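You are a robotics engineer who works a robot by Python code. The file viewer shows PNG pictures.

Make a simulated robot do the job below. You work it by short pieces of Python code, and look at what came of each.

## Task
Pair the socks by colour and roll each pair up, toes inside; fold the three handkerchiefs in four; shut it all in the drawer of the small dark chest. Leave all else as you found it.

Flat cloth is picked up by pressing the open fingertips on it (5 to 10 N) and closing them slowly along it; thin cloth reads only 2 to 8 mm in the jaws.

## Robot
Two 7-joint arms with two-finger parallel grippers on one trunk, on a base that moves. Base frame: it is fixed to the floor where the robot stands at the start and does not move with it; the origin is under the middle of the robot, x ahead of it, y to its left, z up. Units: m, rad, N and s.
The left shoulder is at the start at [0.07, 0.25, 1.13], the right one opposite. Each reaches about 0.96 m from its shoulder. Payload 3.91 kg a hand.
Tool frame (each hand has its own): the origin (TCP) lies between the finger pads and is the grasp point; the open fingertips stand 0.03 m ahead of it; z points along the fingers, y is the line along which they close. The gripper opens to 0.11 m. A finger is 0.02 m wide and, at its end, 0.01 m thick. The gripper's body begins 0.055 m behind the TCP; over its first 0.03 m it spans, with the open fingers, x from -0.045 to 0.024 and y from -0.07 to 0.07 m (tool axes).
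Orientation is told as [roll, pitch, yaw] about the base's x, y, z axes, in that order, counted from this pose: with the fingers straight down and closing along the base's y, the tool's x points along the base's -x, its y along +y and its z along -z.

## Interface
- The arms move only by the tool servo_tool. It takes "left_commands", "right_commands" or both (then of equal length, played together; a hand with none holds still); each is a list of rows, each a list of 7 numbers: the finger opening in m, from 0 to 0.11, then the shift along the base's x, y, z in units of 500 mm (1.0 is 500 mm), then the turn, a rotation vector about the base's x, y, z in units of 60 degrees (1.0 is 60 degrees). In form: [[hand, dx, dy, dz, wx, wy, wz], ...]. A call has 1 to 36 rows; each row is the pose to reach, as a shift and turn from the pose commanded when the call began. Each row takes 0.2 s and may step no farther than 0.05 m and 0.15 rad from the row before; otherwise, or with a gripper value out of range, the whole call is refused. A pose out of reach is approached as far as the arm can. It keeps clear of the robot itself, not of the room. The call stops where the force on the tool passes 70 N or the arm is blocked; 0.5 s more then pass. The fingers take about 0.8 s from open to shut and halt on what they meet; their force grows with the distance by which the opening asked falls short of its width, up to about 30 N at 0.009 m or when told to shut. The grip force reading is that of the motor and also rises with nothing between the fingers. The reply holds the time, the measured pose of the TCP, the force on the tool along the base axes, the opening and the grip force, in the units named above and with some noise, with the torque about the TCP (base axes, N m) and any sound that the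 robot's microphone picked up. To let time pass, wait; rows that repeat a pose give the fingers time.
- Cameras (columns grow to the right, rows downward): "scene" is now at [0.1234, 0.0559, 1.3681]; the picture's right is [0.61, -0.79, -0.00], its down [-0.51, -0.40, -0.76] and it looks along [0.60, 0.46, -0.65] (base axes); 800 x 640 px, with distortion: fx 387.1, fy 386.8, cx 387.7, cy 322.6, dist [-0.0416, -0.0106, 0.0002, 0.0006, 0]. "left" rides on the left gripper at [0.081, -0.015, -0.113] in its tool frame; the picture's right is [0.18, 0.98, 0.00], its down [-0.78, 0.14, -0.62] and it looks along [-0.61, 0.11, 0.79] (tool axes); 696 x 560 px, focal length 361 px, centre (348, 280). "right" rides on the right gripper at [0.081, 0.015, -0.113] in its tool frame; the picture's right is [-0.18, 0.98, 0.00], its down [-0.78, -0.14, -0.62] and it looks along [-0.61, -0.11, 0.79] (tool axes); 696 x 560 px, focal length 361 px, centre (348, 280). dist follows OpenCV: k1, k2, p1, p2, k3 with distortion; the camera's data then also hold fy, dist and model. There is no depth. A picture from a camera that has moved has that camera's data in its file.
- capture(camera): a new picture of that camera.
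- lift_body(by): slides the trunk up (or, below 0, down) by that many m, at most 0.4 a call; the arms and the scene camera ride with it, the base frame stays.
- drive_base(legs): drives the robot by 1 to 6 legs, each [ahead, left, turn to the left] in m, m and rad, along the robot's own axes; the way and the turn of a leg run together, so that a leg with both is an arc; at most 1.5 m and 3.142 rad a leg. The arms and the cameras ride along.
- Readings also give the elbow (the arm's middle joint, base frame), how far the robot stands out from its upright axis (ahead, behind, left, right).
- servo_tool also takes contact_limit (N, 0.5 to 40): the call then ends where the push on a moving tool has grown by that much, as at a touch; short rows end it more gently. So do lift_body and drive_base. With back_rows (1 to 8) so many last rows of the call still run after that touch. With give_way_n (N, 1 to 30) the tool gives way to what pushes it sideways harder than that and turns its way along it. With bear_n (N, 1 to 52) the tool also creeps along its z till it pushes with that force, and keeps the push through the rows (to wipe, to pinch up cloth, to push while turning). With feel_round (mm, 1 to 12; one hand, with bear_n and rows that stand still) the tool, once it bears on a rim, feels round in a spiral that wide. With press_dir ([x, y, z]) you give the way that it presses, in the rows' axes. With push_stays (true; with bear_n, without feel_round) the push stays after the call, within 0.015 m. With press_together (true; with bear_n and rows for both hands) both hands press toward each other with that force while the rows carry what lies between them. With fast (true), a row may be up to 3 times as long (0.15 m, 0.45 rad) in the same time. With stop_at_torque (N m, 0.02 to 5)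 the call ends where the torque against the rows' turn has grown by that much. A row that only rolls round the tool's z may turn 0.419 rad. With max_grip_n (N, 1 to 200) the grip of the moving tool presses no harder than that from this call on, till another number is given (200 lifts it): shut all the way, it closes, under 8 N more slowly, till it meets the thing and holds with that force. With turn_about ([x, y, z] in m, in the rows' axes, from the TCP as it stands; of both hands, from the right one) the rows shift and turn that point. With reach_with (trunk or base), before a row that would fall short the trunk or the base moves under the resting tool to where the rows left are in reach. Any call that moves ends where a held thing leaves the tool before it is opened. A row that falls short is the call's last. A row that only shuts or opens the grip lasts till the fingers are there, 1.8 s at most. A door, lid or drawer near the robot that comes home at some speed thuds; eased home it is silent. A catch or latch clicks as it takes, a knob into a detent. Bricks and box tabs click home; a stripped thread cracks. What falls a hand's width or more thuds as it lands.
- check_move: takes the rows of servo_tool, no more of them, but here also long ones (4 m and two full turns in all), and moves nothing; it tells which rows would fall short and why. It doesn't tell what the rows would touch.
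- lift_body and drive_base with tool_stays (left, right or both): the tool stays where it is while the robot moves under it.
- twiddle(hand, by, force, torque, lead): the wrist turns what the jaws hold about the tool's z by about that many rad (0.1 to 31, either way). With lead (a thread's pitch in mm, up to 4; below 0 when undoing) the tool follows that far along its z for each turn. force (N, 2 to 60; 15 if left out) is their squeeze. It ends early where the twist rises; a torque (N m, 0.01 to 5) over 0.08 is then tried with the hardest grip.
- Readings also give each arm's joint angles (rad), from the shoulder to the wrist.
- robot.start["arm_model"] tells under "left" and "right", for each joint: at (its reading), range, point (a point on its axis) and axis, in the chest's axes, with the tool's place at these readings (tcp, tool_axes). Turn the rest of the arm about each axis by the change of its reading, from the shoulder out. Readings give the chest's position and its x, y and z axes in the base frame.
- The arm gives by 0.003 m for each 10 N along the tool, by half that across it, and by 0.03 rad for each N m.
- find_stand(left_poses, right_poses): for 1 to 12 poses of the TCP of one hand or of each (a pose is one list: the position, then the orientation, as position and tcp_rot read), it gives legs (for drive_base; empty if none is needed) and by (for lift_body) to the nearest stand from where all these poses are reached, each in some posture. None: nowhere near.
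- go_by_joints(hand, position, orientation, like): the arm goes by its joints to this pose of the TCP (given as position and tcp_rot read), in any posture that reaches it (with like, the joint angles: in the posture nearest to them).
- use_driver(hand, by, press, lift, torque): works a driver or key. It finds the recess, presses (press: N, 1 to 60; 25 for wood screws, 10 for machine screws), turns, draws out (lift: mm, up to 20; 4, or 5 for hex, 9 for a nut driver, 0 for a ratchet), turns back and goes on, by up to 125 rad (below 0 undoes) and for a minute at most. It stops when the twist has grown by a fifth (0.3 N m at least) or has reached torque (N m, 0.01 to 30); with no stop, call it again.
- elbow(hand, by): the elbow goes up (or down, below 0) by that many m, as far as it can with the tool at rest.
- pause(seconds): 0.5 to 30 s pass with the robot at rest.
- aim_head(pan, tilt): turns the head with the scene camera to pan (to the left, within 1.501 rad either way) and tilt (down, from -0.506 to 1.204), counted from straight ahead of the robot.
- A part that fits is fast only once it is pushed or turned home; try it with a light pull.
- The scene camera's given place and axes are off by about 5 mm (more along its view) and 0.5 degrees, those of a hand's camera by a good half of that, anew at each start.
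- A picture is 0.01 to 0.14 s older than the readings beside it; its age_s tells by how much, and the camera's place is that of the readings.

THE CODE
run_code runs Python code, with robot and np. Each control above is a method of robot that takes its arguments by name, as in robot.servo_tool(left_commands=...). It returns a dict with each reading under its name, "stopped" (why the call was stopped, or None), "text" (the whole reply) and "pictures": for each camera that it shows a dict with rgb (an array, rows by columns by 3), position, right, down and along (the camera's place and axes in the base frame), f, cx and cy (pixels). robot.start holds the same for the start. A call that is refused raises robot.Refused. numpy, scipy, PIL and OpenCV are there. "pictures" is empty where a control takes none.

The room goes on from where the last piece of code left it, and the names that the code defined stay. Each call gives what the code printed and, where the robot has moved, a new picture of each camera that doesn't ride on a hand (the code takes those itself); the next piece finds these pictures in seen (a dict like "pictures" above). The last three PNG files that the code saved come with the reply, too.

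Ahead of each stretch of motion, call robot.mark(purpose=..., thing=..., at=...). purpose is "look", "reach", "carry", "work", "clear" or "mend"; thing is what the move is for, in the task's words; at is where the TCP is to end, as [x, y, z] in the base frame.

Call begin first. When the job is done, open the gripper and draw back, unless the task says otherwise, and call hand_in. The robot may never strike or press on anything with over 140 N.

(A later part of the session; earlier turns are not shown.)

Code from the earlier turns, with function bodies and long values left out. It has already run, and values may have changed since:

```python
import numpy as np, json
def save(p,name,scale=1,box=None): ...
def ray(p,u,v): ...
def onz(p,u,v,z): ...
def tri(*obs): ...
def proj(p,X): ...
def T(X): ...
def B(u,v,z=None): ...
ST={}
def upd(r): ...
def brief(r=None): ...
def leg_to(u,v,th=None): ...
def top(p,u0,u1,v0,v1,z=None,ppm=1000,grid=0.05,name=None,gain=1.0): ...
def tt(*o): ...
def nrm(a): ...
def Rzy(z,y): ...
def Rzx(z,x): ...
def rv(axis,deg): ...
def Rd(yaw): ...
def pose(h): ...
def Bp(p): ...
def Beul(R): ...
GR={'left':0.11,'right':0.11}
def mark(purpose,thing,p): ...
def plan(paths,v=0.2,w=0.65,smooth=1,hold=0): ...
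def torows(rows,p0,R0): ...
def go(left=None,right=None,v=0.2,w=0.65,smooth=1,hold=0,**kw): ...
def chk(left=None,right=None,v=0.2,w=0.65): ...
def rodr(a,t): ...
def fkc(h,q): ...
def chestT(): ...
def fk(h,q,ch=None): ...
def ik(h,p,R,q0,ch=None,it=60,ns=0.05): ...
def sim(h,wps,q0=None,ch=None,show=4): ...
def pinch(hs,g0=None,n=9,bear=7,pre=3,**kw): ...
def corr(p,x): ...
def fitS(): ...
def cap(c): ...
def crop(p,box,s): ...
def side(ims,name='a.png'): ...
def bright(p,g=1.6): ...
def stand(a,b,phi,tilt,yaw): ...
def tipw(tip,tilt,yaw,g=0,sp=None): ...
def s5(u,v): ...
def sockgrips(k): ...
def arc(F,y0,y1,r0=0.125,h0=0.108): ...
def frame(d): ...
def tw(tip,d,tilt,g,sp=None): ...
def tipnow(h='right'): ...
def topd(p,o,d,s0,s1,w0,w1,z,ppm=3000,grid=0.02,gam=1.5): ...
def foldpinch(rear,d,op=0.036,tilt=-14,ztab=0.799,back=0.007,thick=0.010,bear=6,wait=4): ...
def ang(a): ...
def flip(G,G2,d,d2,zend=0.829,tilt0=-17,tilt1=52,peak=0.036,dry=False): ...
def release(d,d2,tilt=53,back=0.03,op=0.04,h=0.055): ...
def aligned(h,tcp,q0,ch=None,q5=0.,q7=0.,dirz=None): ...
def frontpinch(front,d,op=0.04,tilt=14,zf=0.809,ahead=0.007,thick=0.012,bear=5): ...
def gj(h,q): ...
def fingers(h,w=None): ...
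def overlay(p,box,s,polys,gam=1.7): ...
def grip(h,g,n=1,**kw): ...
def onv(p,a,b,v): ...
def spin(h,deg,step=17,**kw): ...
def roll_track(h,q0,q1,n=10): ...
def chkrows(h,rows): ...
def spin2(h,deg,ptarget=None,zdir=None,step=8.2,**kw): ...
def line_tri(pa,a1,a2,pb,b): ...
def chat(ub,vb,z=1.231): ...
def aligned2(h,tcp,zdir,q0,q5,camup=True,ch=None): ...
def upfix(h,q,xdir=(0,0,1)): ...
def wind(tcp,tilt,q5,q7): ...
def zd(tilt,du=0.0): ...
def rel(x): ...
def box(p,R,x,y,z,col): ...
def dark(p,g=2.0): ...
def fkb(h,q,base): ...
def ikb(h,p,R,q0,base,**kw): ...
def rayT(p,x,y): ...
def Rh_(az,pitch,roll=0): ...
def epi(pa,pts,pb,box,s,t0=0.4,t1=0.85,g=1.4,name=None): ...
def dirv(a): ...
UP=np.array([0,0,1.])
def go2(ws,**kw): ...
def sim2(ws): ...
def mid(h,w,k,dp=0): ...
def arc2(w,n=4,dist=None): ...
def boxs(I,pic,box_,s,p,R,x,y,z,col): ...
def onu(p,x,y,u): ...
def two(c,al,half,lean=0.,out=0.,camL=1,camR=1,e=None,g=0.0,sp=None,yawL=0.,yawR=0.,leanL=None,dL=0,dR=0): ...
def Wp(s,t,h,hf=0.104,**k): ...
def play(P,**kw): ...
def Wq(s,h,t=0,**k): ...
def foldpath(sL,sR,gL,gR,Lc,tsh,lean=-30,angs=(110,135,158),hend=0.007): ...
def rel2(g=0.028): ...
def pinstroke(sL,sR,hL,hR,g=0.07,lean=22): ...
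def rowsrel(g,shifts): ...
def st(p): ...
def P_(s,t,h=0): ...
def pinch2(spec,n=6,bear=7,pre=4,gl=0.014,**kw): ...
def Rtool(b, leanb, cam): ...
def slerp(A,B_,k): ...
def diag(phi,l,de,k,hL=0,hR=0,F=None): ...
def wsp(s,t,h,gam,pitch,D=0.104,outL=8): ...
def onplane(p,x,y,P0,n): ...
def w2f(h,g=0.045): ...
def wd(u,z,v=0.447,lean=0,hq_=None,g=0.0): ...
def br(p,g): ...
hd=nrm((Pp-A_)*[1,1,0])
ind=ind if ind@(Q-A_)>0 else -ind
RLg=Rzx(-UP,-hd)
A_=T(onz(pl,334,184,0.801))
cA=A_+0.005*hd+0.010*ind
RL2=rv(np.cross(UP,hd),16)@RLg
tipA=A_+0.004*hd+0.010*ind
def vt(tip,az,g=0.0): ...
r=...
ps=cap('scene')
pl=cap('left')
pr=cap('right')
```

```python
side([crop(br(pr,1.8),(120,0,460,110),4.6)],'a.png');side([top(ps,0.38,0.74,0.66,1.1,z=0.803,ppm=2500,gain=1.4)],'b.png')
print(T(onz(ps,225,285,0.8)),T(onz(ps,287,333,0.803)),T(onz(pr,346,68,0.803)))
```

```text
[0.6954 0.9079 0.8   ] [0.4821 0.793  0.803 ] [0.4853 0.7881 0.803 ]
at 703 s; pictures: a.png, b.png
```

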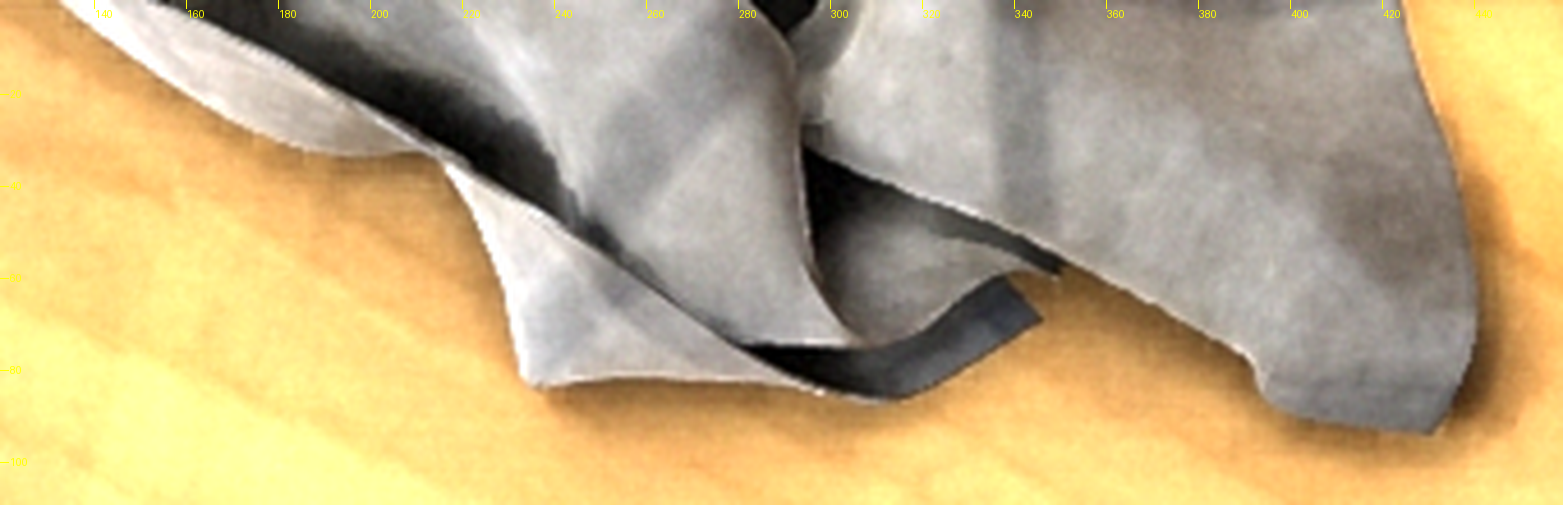

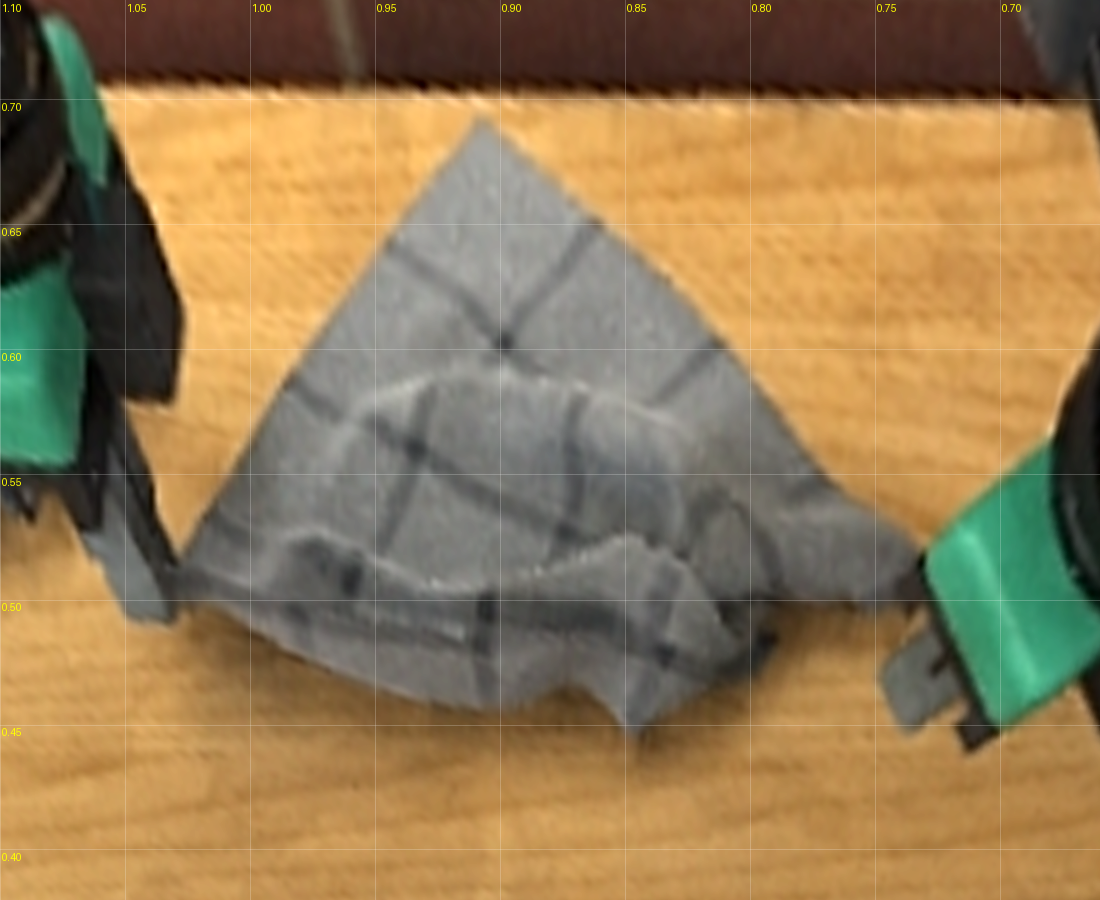

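```python
mark('work','grey handkerchief',np.array([0.32,1.0,0.9]))
r=go(left=[vt([0.39,1.03,0.86],100),vt([0.31,1.0,0.865],118)],v=0.12);brief()
ps=cap('scene');pl=cap('left');pr=cap('right');side([br(pl,1.3)['rgb'].astype(np.uint8),br(pr,1.3)['rgb'].astype(np.uint8)],'b.png')
side([crop(br(ps,1.4),(160,280,340,430),7)],'a.png')
```

```text
t=705.5 stop=None base=[0.0374, 0.8489, 0.002] T=[-0.2339  0.8201] chestz=1.2317
 left: T=[0.3107 0.9996 0.8958] rot=[-0.005, 0.0, -0.722] F=[0.7, -0.7, -0.2] w=0.0015 g=30.3 q=[1.288, 1.25, -1.667, 2.11, 1.302, -1.306, 0.178] elb=[0.1779 1.3322 1.1901]
 right: T=[0.385  0.7154 0.915 ] rot=[-0.005, 0.559, -2.093] F=[-0.5, -0.6, -0.5] w=0.0375 g=0.0 q=[1.553, 0.18, -1.951, 1.518, -1.819, 0.66, 0.447] elb=[0.0991 0.3738 1.2169]
at 705 s; pictures: scene, b.png, a.png
```

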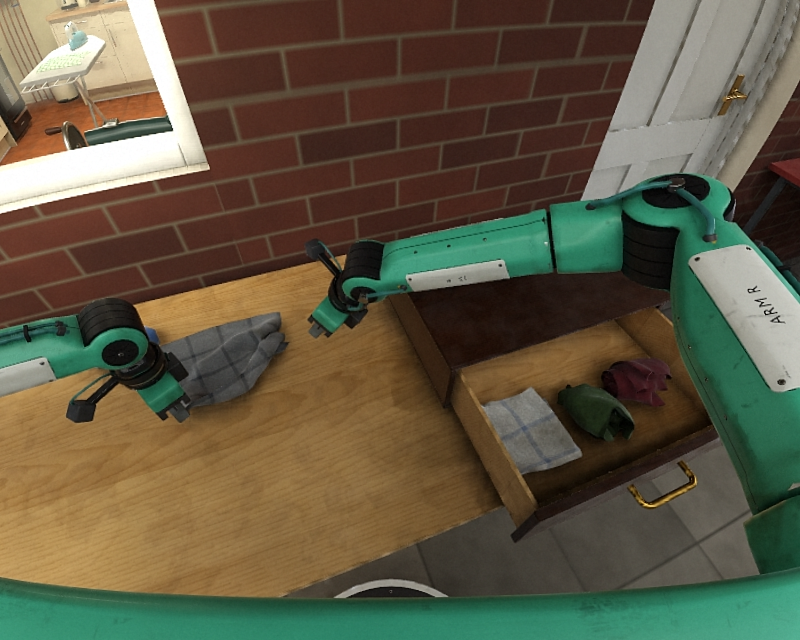

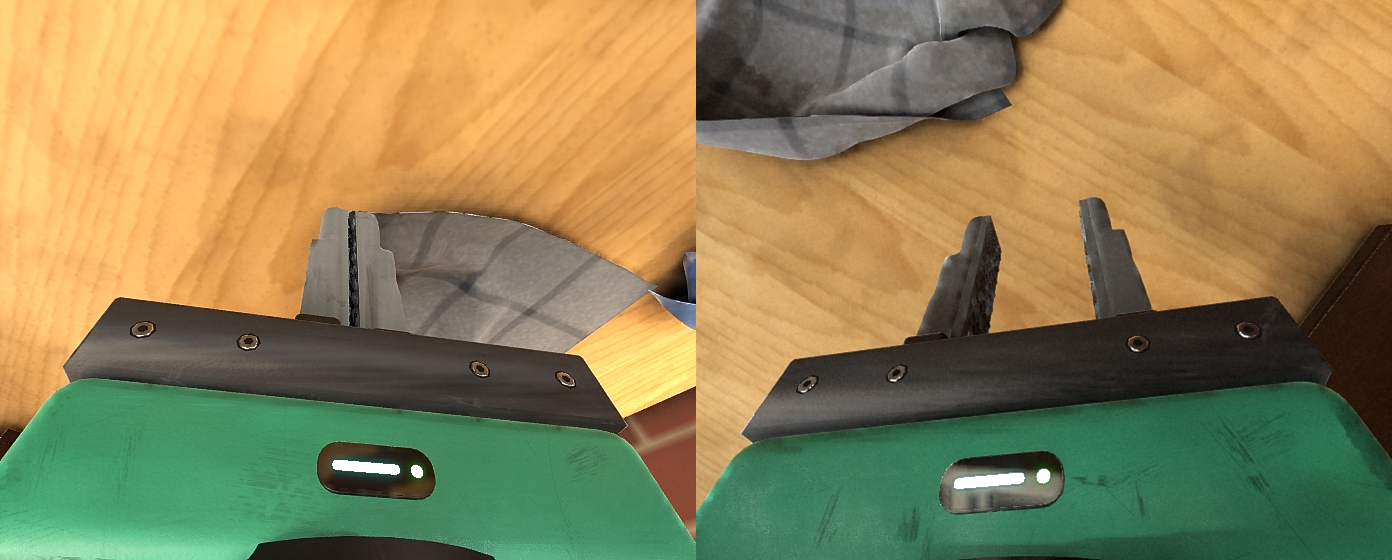

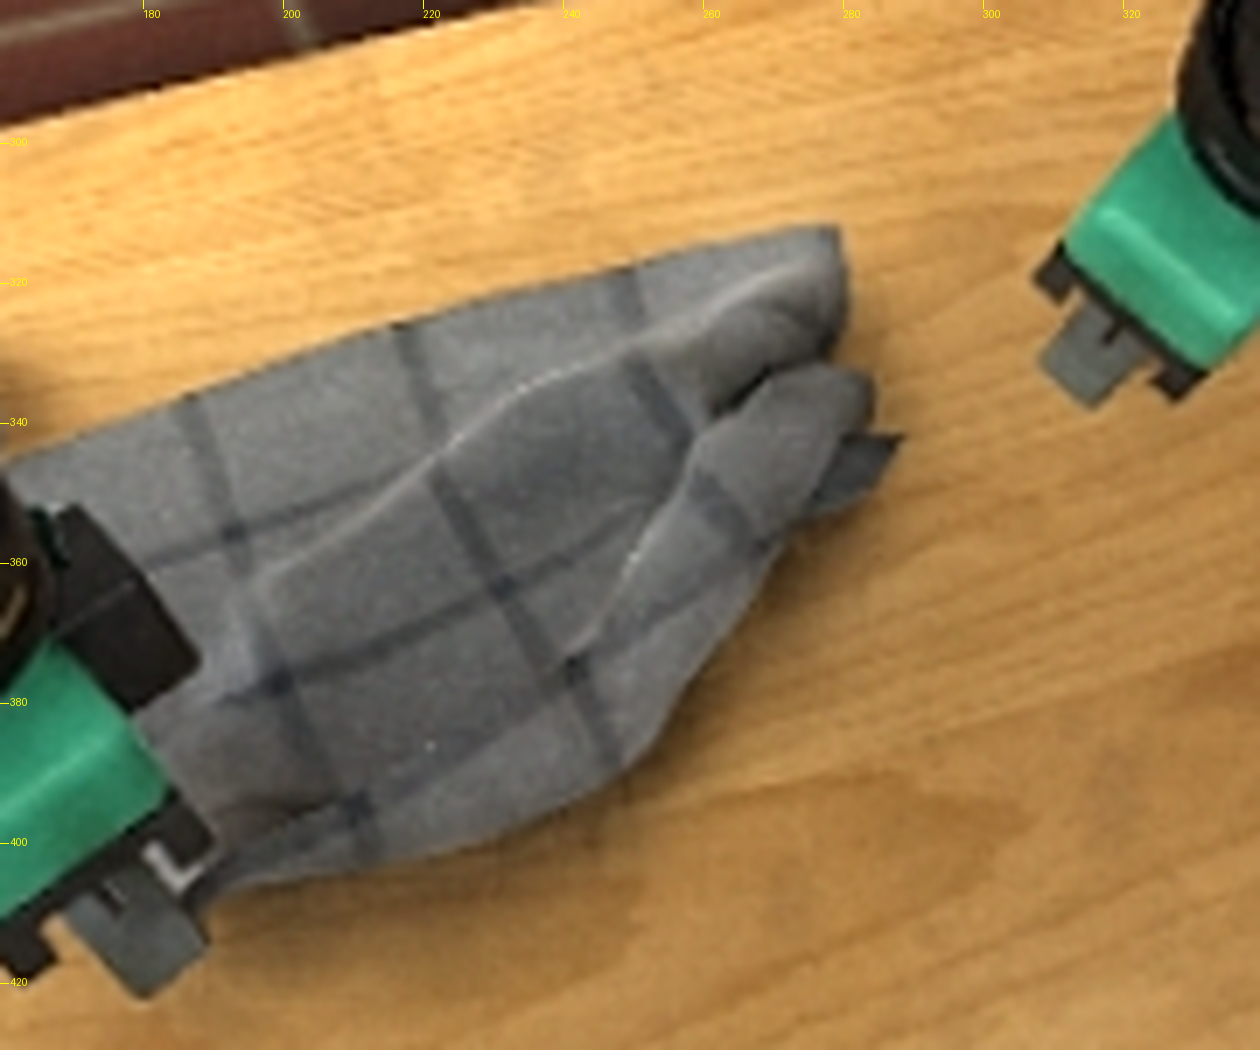

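```python
ps=cap('scene'); pl=cap('left'); pr=cap('right')
brief()
import inspect
from PIL import Image
Image.fromarray(ps['rgb']).save('s.png'); Image.fromarray(pl['rgb']).save('l.png'); Image.fromarray(pr['rgb']).save('r.png')
```

```text
t=705.5 stop=None base=[0.0374, 0.8489, 0.002] T=[-0.2339  0.8201] chestz=1.2317
 left: T=[0.3107 0.9996 0.8958] rot=[-0.005, 0.0, -0.722] F=[0.7, -0.7, -0.2] w=0.0015 g=30.3 q=[1.288, 1.25, -1.667, 2.11, 1.302, -1.306, 0.178] elb=[0.1779 1.3322 1.1901]
 right: T=[0.385  0.7154 0.915 ] rot=[-0.005, 0.559, -2.093] F=[-0.5, -0.6, -0.5] w=0.0375 g=0.0 q=[1.553, 0.18, -1.951, 1.518, -1.819, 0.66, 0.447] elb=[0.0991 0.3738 1.2169]
at 705 s; pictures: s.png, l.png, r.png
```

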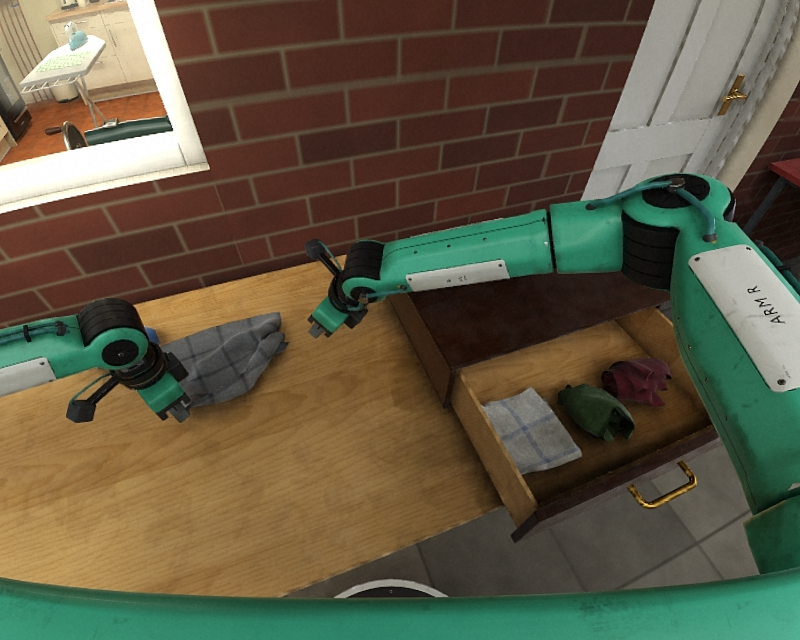

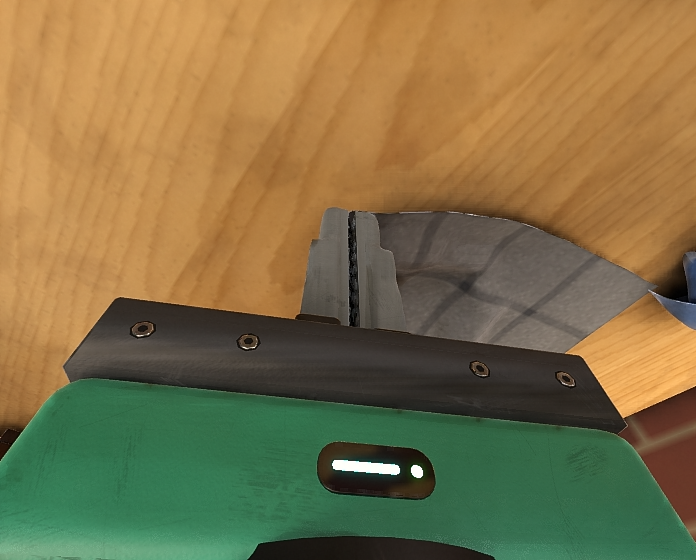

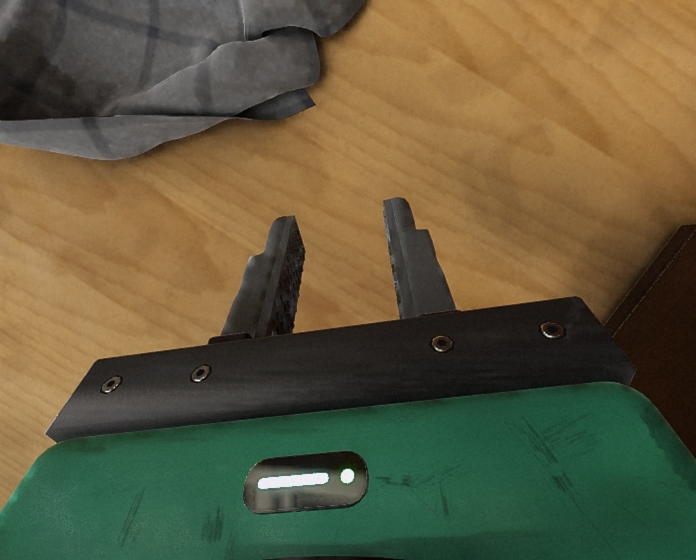

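```python
side([crop(br(pr,1.6),(0,0,400,200),3)],'a.png')
side([crop(br(ps,1.6),(140,290,340,430),5)],'b.png')
```

```text
at 705 s; pictures: a.png, b.png
```

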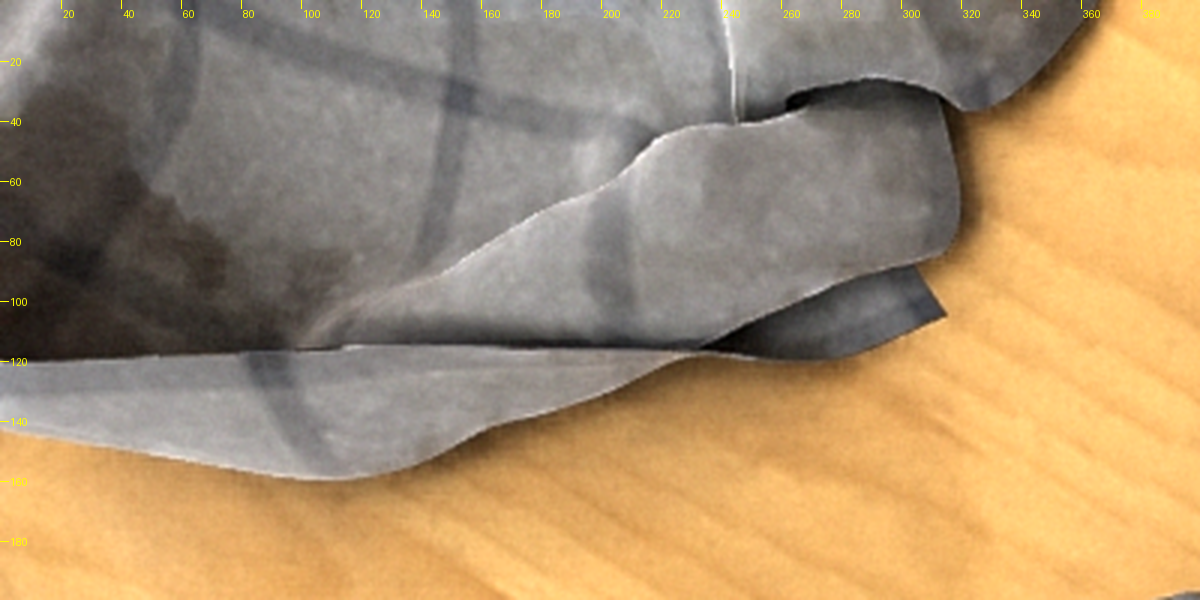

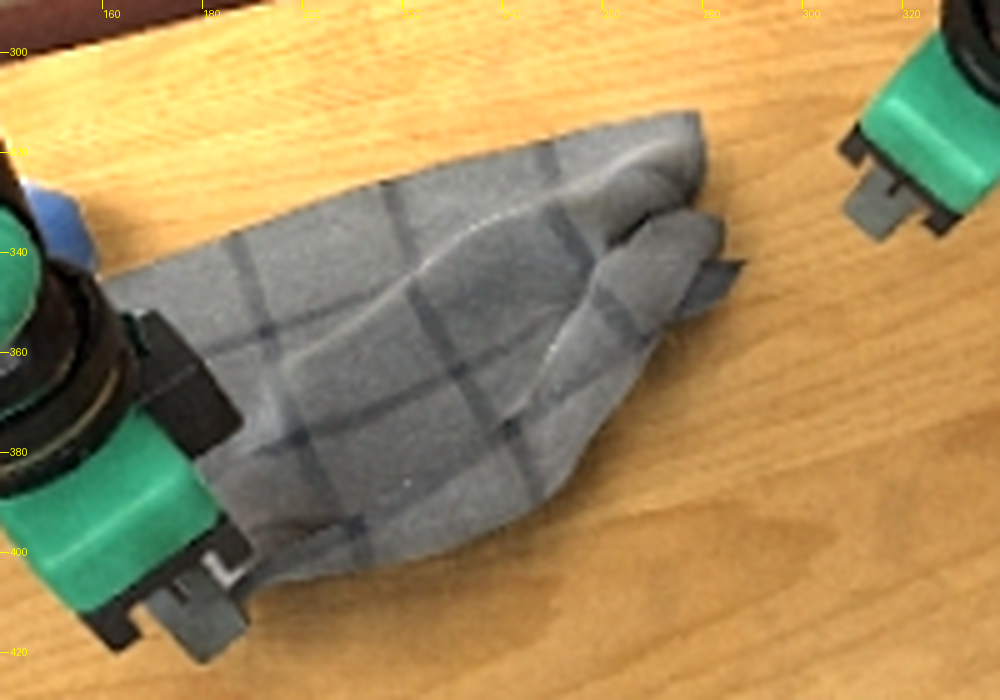

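```python
print('B',tt((ps,288,342),(pr,315.5,105)))
print('lobe end',tt((ps,284.5,337),(pr,320,70)))
print('cross',tt((ps,272.5,354),(pr,231,116)))
print('flap/lobe',tt((ps,282,341.5),(pr,305,88)))
for z in (0.799,0.803,0.81):
    print(z,[np.round(T(onz(pr,x,y,z)),4) for x,y in((315.5,105),(305,88),(280,119),(231,116))])
side([top(pr,0.36,0.54,0.74,0.94,z=0.802,ppm=3000,grid=0.02,gain=1.5),top(ps,0.36,0.54,0.74,0.94,z=0.802,ppm=3000,grid=0.02,gain=1.5)],'a.png')
```

```text
B (array([0.4558, 0.795 , 0.8031]), [0.0011, 0.0011])
lobe end (array([0.4752, 0.8016, 0.8022]), [0.0015, 0.0015])
cross (array([0.4189, 0.8308, 0.824 ]), [0.0003, 0.0003])
flap/lobe (array([0.4617, 0.8069, 0.8031]), [0.0011, 0.0011])
0.799 [array([0.4561, 0.7954, 0.799 ]), array([0.4621, 0.8074, 0.799 ]), array([0.436 , 0.8124, 0.799 ]), array([0.4205, 0.8439, 0.799 ])]
0.803 [array([0.4553, 0.7941, 0.803 ]), array([0.4611, 0.8058, 0.803 ]), array([0.4355, 0.8108, 0.803 ]), array([0.4202, 0.8418, 0.803 ])]
0.81 [array([0.4539, 0.7916, 0.81  ]), array([0.4595, 0.8031, 0.81  ]), array([0.4346, 0.8079, 0.81  ]), array([0.4197, 0.838 , 0.81  ])]
at 705 s; pictures: a.png
```

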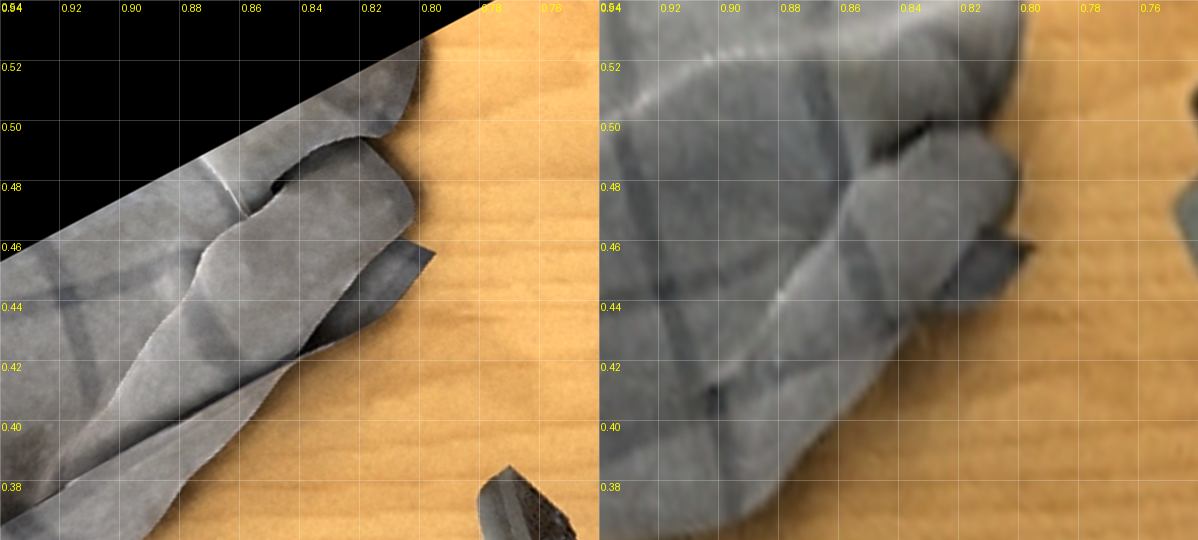

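```python
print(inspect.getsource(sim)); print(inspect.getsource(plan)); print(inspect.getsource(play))
Bc=np.array([0.4555,0.7945,0.798]); aB=dirv(143); nB=dirv(53)
def Q(a,n,h): return Bc+a*aB+n*nB+h*UP
wp=[vt(Q(0.013,-0.026,0.03),143,0.024),vt(Q(0.013,-0.024,0.008),143,0.024),vt(Q(0.013,0.006,0.006),143,0.024)]
print(sim(right=wp))
```

```text
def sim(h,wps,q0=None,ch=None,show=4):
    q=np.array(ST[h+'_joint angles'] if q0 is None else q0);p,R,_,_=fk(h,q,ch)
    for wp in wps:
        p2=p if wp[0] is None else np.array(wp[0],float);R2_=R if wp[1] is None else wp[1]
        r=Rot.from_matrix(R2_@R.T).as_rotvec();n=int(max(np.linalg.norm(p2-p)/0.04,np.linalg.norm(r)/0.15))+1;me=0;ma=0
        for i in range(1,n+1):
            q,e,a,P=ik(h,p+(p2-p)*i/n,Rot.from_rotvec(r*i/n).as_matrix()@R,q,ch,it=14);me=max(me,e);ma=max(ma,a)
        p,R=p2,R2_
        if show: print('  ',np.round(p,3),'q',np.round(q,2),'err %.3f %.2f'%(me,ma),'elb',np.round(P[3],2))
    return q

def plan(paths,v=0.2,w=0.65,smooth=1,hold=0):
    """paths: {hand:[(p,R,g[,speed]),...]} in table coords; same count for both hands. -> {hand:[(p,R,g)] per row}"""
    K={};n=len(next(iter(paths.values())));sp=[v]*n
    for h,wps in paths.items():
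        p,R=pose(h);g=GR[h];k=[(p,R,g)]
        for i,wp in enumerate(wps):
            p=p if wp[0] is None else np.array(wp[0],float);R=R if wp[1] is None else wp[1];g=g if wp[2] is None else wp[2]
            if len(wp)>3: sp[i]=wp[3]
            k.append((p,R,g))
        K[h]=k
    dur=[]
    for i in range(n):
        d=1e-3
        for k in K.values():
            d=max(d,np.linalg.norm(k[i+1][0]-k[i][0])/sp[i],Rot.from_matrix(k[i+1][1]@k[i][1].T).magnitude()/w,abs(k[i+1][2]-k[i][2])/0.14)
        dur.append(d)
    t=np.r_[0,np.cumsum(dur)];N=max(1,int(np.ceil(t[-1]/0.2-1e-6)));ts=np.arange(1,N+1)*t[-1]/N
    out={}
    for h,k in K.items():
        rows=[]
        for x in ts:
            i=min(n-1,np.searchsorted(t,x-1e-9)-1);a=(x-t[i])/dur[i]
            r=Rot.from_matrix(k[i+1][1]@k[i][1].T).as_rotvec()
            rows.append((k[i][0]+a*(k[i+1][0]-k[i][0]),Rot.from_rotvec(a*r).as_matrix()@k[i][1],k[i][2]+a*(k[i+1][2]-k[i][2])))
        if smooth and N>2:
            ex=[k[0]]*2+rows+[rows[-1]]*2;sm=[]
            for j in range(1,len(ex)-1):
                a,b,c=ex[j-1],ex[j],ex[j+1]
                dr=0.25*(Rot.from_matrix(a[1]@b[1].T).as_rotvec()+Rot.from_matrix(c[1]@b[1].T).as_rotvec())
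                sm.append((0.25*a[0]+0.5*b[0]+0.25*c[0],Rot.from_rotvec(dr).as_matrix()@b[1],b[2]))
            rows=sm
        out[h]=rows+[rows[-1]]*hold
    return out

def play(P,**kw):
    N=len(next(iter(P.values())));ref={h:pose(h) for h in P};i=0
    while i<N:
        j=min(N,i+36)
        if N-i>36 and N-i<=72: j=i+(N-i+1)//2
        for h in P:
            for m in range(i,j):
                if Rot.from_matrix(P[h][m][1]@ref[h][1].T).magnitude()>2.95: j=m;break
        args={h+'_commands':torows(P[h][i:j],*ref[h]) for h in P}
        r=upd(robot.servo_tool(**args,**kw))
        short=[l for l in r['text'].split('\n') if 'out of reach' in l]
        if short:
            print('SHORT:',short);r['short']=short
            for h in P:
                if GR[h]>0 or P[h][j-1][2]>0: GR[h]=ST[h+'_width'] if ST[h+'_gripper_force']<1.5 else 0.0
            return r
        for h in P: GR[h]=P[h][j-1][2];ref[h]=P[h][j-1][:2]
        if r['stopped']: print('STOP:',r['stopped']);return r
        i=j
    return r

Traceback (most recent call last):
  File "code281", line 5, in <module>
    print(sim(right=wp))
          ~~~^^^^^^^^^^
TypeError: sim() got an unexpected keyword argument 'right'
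at 705 s; pictures: none, as the robot has not moved
```

```python
q=sim('right',wp)
q=sim('right',[vt(Q(0.013,0.006,0.0),143,0.024)],q0=q)
```

```text
[0.429 0.782 0.858] q [ 1.34 -0.33 -1.79  0.66 -1.59  1.31 -1.83] err 0.000 0.00 elb [0.14 0.58 1.14]
   [0.431 0.783 0.836] q [ 1.3  -0.36 -1.79  0.59 -1.62  1.29 -1.86] err 0.000 0.00 elb [0.13 0.59 1.13]
   [0.449 0.807 0.834] q [ 1.26 -0.37 -1.74  0.33 -1.65  1.31 -1.98] err 0.111 0.14 elb [0.13 0.59 1.12]
   [0.449 0.807 0.828] q [ 1.24 -0.37 -1.68  0.32 -1.72  1.31 -1.98] err 0.111 0.14 elb [0.13 0.59 1.11]
at 705 s; pictures: none, as the robot has not moved
```

```python
def lt(tip,az,lean,g):
    R=rv(np.cross(UP,dirv(az)),lean)@Rzx(-UP,dirv(az));return (np.array(tip,float)-0.03*R[:,2],R,g)
for ln in (10,14,18):
    print(ln, lt(Bc,143,ln,0)[1][:,2])
    wp=[lt(Q(0.013,-0.026,0.03),143,ln,0.024),lt(Q(0.013,-0.024,0.008),143,ln,0.024),lt(Q(0.013,0.006,0.006),143,ln,0.024),lt(Q(0.013,0.012,0.0),143,ln,0.024)]
    q=sim('right',wp)
```

```text
10 [ 0.1387 -0.1045 -0.9848]
   [0.425 0.785 0.858] q [ 1.38 -0.31 -1.87  0.83 -1.73  1.25 -1.64] err 0.000 0.00 elb [0.14 0.56 1.15]
   [0.427 0.786 0.836] q [ 1.33 -0.33 -1.87  0.77 -1.76  1.24 -1.66] err 0.000 0.00 elb [0.14 0.57 1.14]
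   [0.445 0.81  0.834] q [ 1.28 -0.37 -1.81  0.55 -1.8   1.25 -1.76] err 0.059 0.07 elb [0.13 0.59 1.12]
   [0.448 0.815 0.828] q [ 1.25 -0.37 -1.77  0.49 -1.85  1.25 -1.79] err 0.082 0.10 elb [0.13 0.59 1.11]
14 [ 0.1932 -0.1456 -0.9703]
   [0.424 0.786 0.857] q [ 1.39 -0.31 -1.9   0.87 -1.79  1.24 -1.56] err 0.000 0.00 elb [0.14 0.56 1.16]
   [0.425 0.788 0.835] q [ 1.34 -0.32 -1.9   0.82 -1.82  1.23 -1.58] err 0.000 0.00 elb [0.14 0.57 1.14]
   [0.443 0.811 0.833] q [ 1.28 -0.37 -1.84  0.61 -1.86  1.24 -1.68] err 0.049 0.06 elb [0.13 0.59 1.12]
   [0.447 0.816 0.827] q [ 1.25 -0.37 -1.79  0.56 -1.92  1.24 -1.71] err 0.070 0.09 elb [0.13 0.59 1.11]
18 [ 0.2468 -0.186  -0.9511]
   [0.422 0.787 0.857] q [ 1.4  -0.31 -1.93  0.92 -1.85  1.24 -1.49] err 0.000 0.00 elb [0.14 0.56 1.16]
   [0.423 0.789 0.835] q [ 1.35 -0.33 -1.93  0.86 -1.89  1.22 -1.51] err 0.000 0.00 elb [0.14 0.57 1.14]
   [0.441 0.813 0.833] q [ 1.29 -0.37 -1.87  0.67 -1.93  1.23 -1.61] err 0.044 0.05 elb [0.13 0.59 1.12]
   [0.445 0.817 0.827] q [ 1.25 -0.37 -1.82  0.61 -1.98  1.24 -1.64] err 0.063 0.08 elb [0.13 0.59 1.11]
at 705 s; pictures: none, as the robot has not moved
```

```python
print(robot.start['arm_model']['right'] if False else [j['range'] for j in robot.start['arm_model']['right']['joints']] if 'joints' in robot.start['arm_model']['right'] else robot.start['arm_model']['right'].keys())
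for ln in (0,12,20):
    wp=[lt(Q(0.013,-0.026,0.03),143,ln,0.024),lt(Q(0.013,-0.024,0.008),143,ln,0.024),lt(Q(0.013,0.006,0.006),143,ln,0.024),lt(Q(0.013,0.012,0.0),143,ln,0.024)]
    r=robot.check_move(right_commands=torows(wp,*pose('right')))
    print(ln,r['text'][:600])
```

```text
dict_keys(['at', 'range', 'point', 'axis', 'slides', 'tcp', 'tool_axes'])
0 right hand would fall short: row 3, 4 (row 3: joint 2 at its end (1 is at the shoulder); short by 0.02 m and 0.0 rad; the last pose is in reach with the trunk moved by -0.2 m; with reach_with the robot looks for a place from which the rows are in reach)
12 right hand would fall short: row 3, 4 (row 3: joint 2 at its end (1 is at the shoulder); short by 0.006 m and 0.0 rad; the last pose is in reach with the trunk moved by -0.1 m; with reach_with the robot looks for a place from which the rows are in reach)
20 right hand would fall short: row 3, 4 (row 3: the arm would meet the robot's body; short by 0.004 m and 0.0 rad; the last pose is in reach with the trunk moved by -0.15 m; with reach_with the robot looks for a place from which the rows are in reach)
at 705 s; pictures: scene
```

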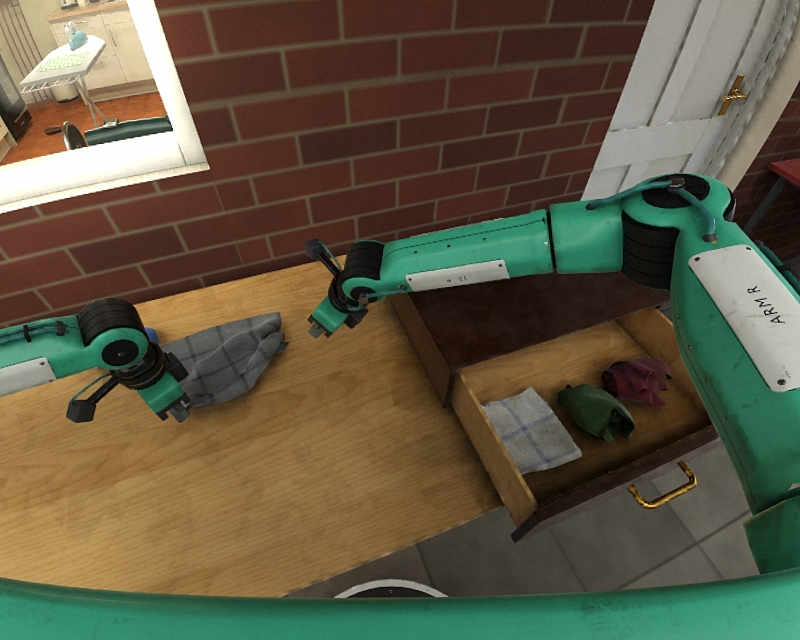

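```python
mark('reach','grey handkerchief',Q(0.013,-0.026,0.045))
r=upd(robot.drive_base(legs=[[0,0,0.26]],tool_stays='both')); print(r['stopped']); brief()
wp=[lt(Q(0.013,-0.030,0.03),143,4,0.024),lt(Q(0.013,-0.026,0.010),143,4,0.024),lt(Q(0.013,0.006,0.006),143,4,0.024),lt(Q(0.013,0.014,0.0),143,4,0.024)]
print(robot.check_move(right_commands=torows(wp,*pose('right')))['text'][:400])
```

```text
None
t=708.1 stop=None base=[0.0384, 0.85, 0.252] T=[-0.2326  0.8207] chestz=1.2322
 left: T=[0.3105 0.9983 0.8955] rot=[-0.004, -0.004, -0.73] F=[0.5, -0.4, -0.2] w=0.0015 g=30.0 q=[1.321, 0.867, -1.646, 1.925, 1.321, -1.375, 0.103] elb=[0.1516 1.3273 1.1632]
 right: T=[0.3842 0.7132 0.9159] rot=[0.002, 0.557, -2.089] F=[-0.1, -0.2, -0.2] w=0.0375 g=0.0 q=[1.59, 0.52, -2.004, 1.763, -2.026, 0.679, 0.702] elb=[0.1481 0.3473 1.2312]
every row is in reach
at 708 s; pictures: scene
```

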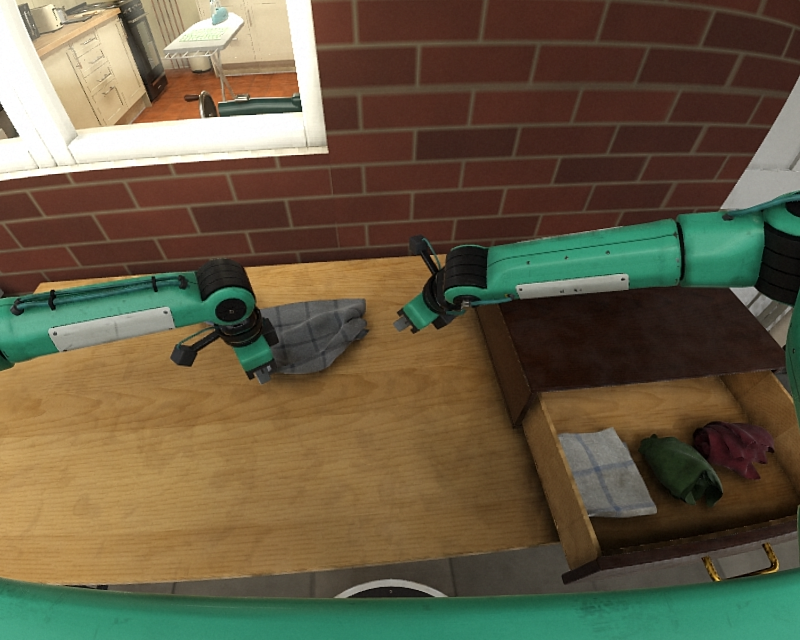

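```python
mark('reach','grey handkerchief',Q(0.013,-0.028,0.045))
go(right=[lt(Q(0.005,-0.045,0.05),110,2,0.026),lt(Q(0.013,-0.030,0.014),143,4,0.024)],v=0.15,w=0.7,hold=1); brief()
pr=cap('right'); ps=cap('scene')
side([crop(br(pr,1.5),(180,60,560,360),2.6)],'a.png')
side([top(pr,0.38,0.52,0.75,0.89,z=0.802,ppm=4000,grid=0.02,gain=1.5),top(ps,0.38,0.52,0.75,0.89,z=0.802,ppm=4000,grid=0.02,gain=1.5)],'b.png')
```

```text
t=711.7 stop=None base=[0.0384, 0.85, 0.25] T=[-0.2326  0.8207] chestz=1.2304
 left: T=[0.3105 0.9985 0.8954] rot=[-0.004, -0.004, -0.73] F=[0.7, -0.2, -0.5] w=0.0015 g=29.9 q=[1.323, 0.869, -1.646, 1.929, 1.323, -1.379, 0.105] elb=[0.1516 1.3274 1.162 ]
 right: T=[0.425  0.7799 0.8413] rot=[0.002, -0.068, -0.29] F=[-0.1, -0.4, 0.4] w=0.0255 g=0.1 q=[1.513, 0.052, -2.056, 1.15, -1.496, 1.105, -1.484] elb=[0.208  0.5223 1.198 ]
at 712 s; pictures: scene, a.png, b.png
```

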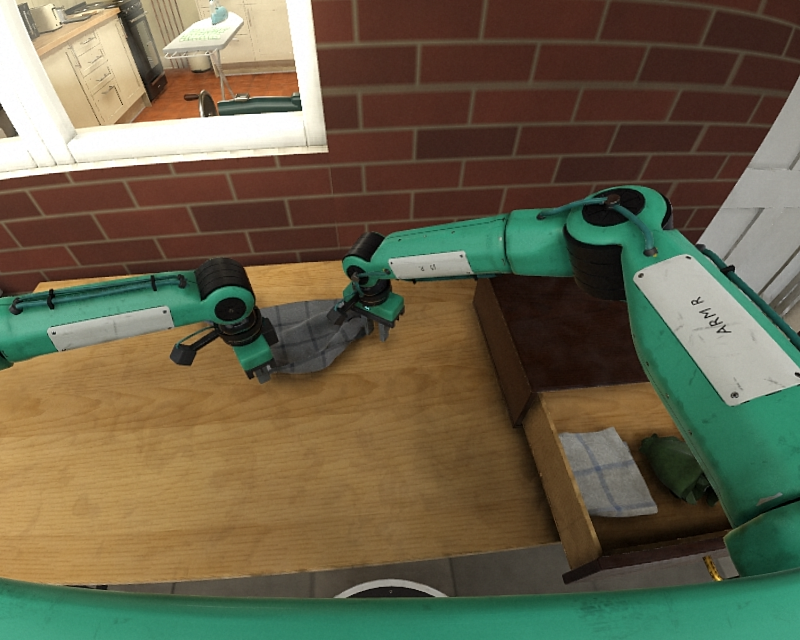

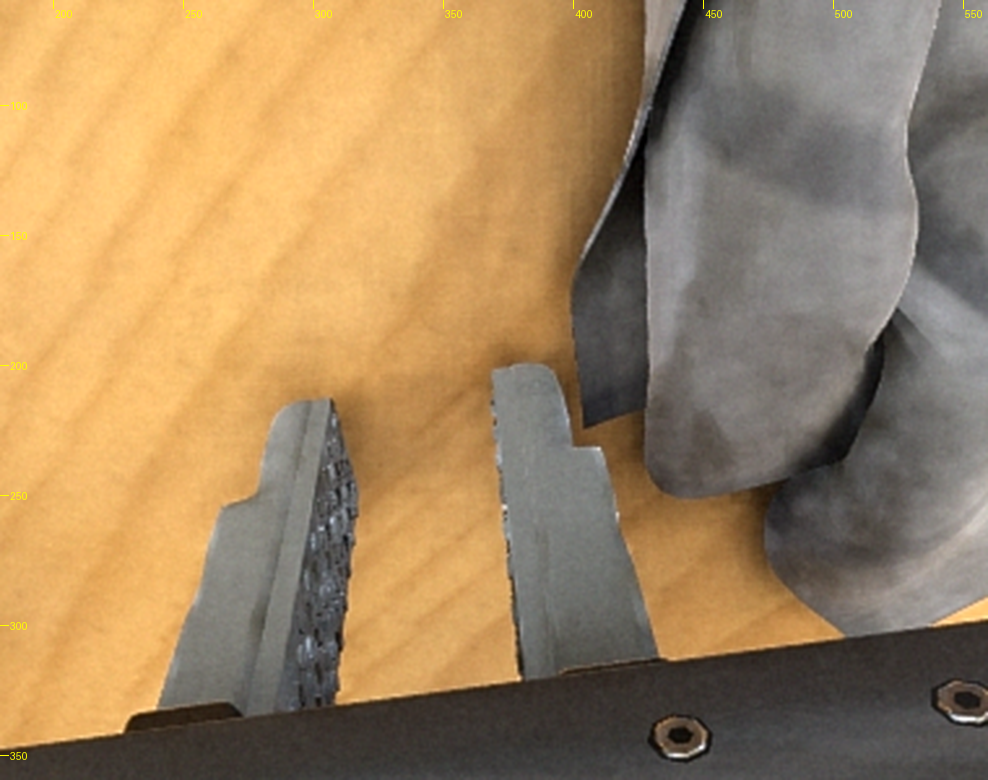

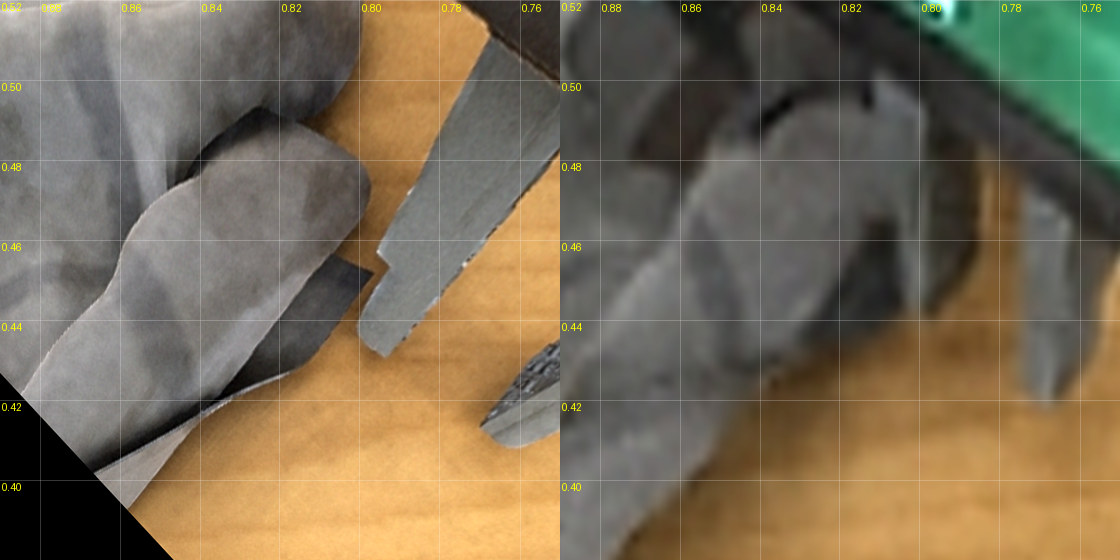

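```python
Bc=np.array([0.452,0.7965,0.798])
mark('reach','grey handkerchief',Q(0.011,0.004,0.034))
go(right=[lt(Q(0.011,-0.015,0.010),143,4,0.024),lt(Q(0.011,-0.010,0.005),143,4,0.024),lt(Q(0.011,0.004,0.004),143,4,0.024)],v=0.035,hold=1); brief()
pr=cap('right'); ps=cap('scene')
side([crop(br(pr,1.5),(180,60,560,360),2.6)],'a.png')
side([top(pr,0.38,0.52,0.75,0.89,z=0.802,ppm=4000,grid=0.02,gain=1.5),top(ps,0.38,0.52,0.75,0.89,z=0.802,ppm=4000,grid=0.02,gain=1.5)],'b.png')
```

```text
t=713.7 stop=None base=[0.0384, 0.85, 0.25] T=[-0.2326  0.8207] chestz=1.2304
 left: T=[0.3106 0.9985 0.8954] rot=[-0.004, -0.004, -0.73] F=[0.8, -0.2, -0.4] w=0.0015 g=30.9 q=[1.323, 0.867, -1.646, 1.929, 1.323, -1.379, 0.105] elb=[0.1516 1.3274 1.162 ]
 right: T=[0.4442 0.8076 0.8322] rot=[-0.002, -0.066, -0.3] F=[-0.2, -0.9, 0.1] w=0.0255 g=0.0 q=[1.464, -0.042, -2.035, 0.981, -1.471, 1.129, -1.545] elb=[0.2084 0.5605 1.1802]
at 714 s; pictures: scene, a.png, b.png
```

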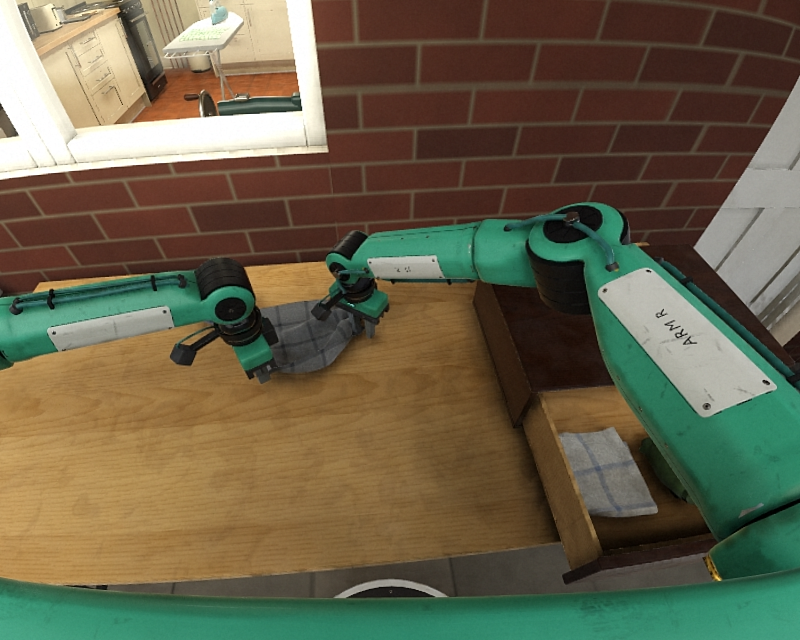

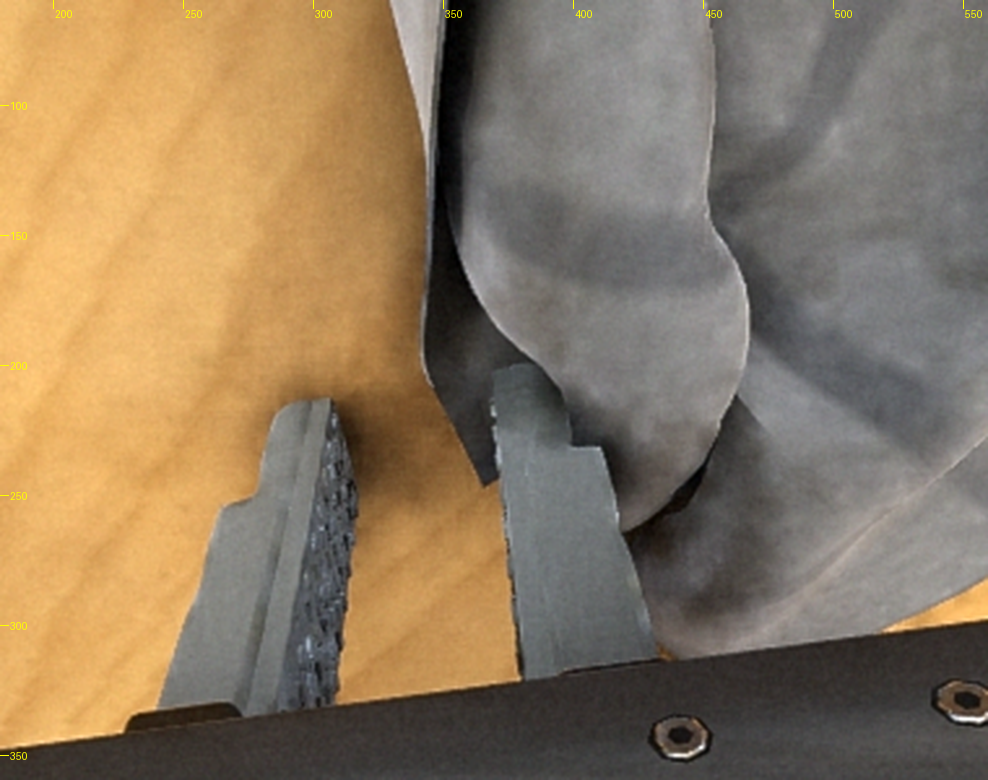

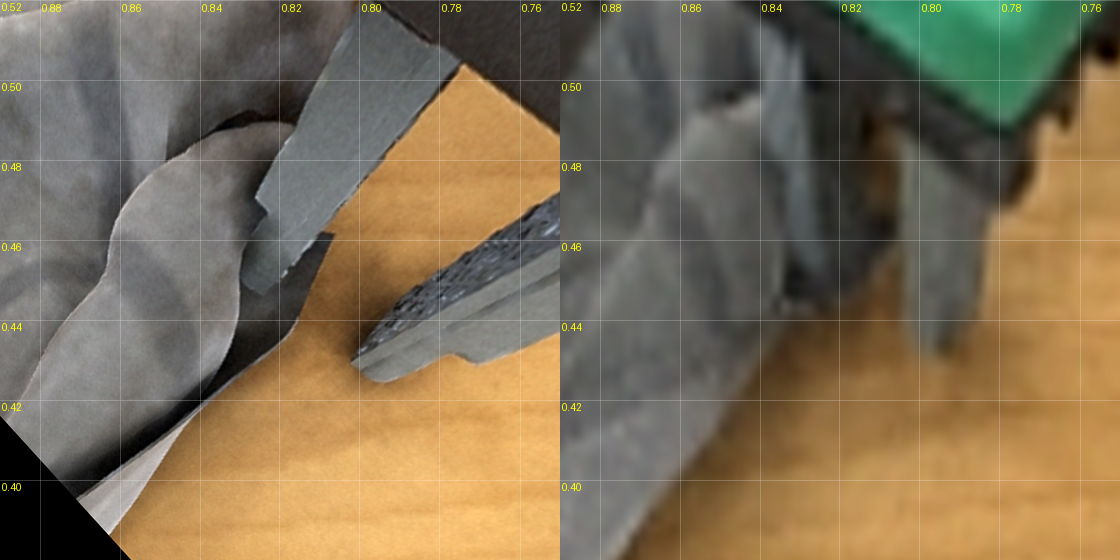

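```python
mark('reach','grey handkerchief',Q(0.013,0.006,0.029))
go(right=[lt(Q(0.013,0.0075,0.003),143,4,0.024)],v=0.03,smooth=0)
r=pinch2({'right':-0.006*nB},n=3,bear=7,pre=3,gl=0.012,max_grip_n=26); brief()
pr=cap('right')
side([crop(br(pr,1.5),(180,60,560,360),2.6)],'a.png')
```

```text
t=716.6 stop=None base=[0.0384, 0.85, 0.25] T=[-0.2326  0.8207] chestz=1.2303
 left: T=[0.3104 0.9984 0.8954] rot=[-0.004, -0.004, -0.73] F=[1.4, -0.4, -0.8] w=0.0015 g=30.3 q=[1.323, 0.867, -1.646, 1.927, 1.323, -1.379, 0.103] elb=[0.1526 1.3269 1.162 ]
 right: T=[0.4417 0.8075 0.8279] rot=[0.002, -0.075, -0.293] F=[-0.5, 0.2, 6.5] w=0.0009 g=29.4 q=[1.461, -0.042, -2.042, 0.991, -1.485, 1.119, -1.536] elb=[0.2081 0.5598 1.1779]
at 717 s; pictures: scene, a.png
```

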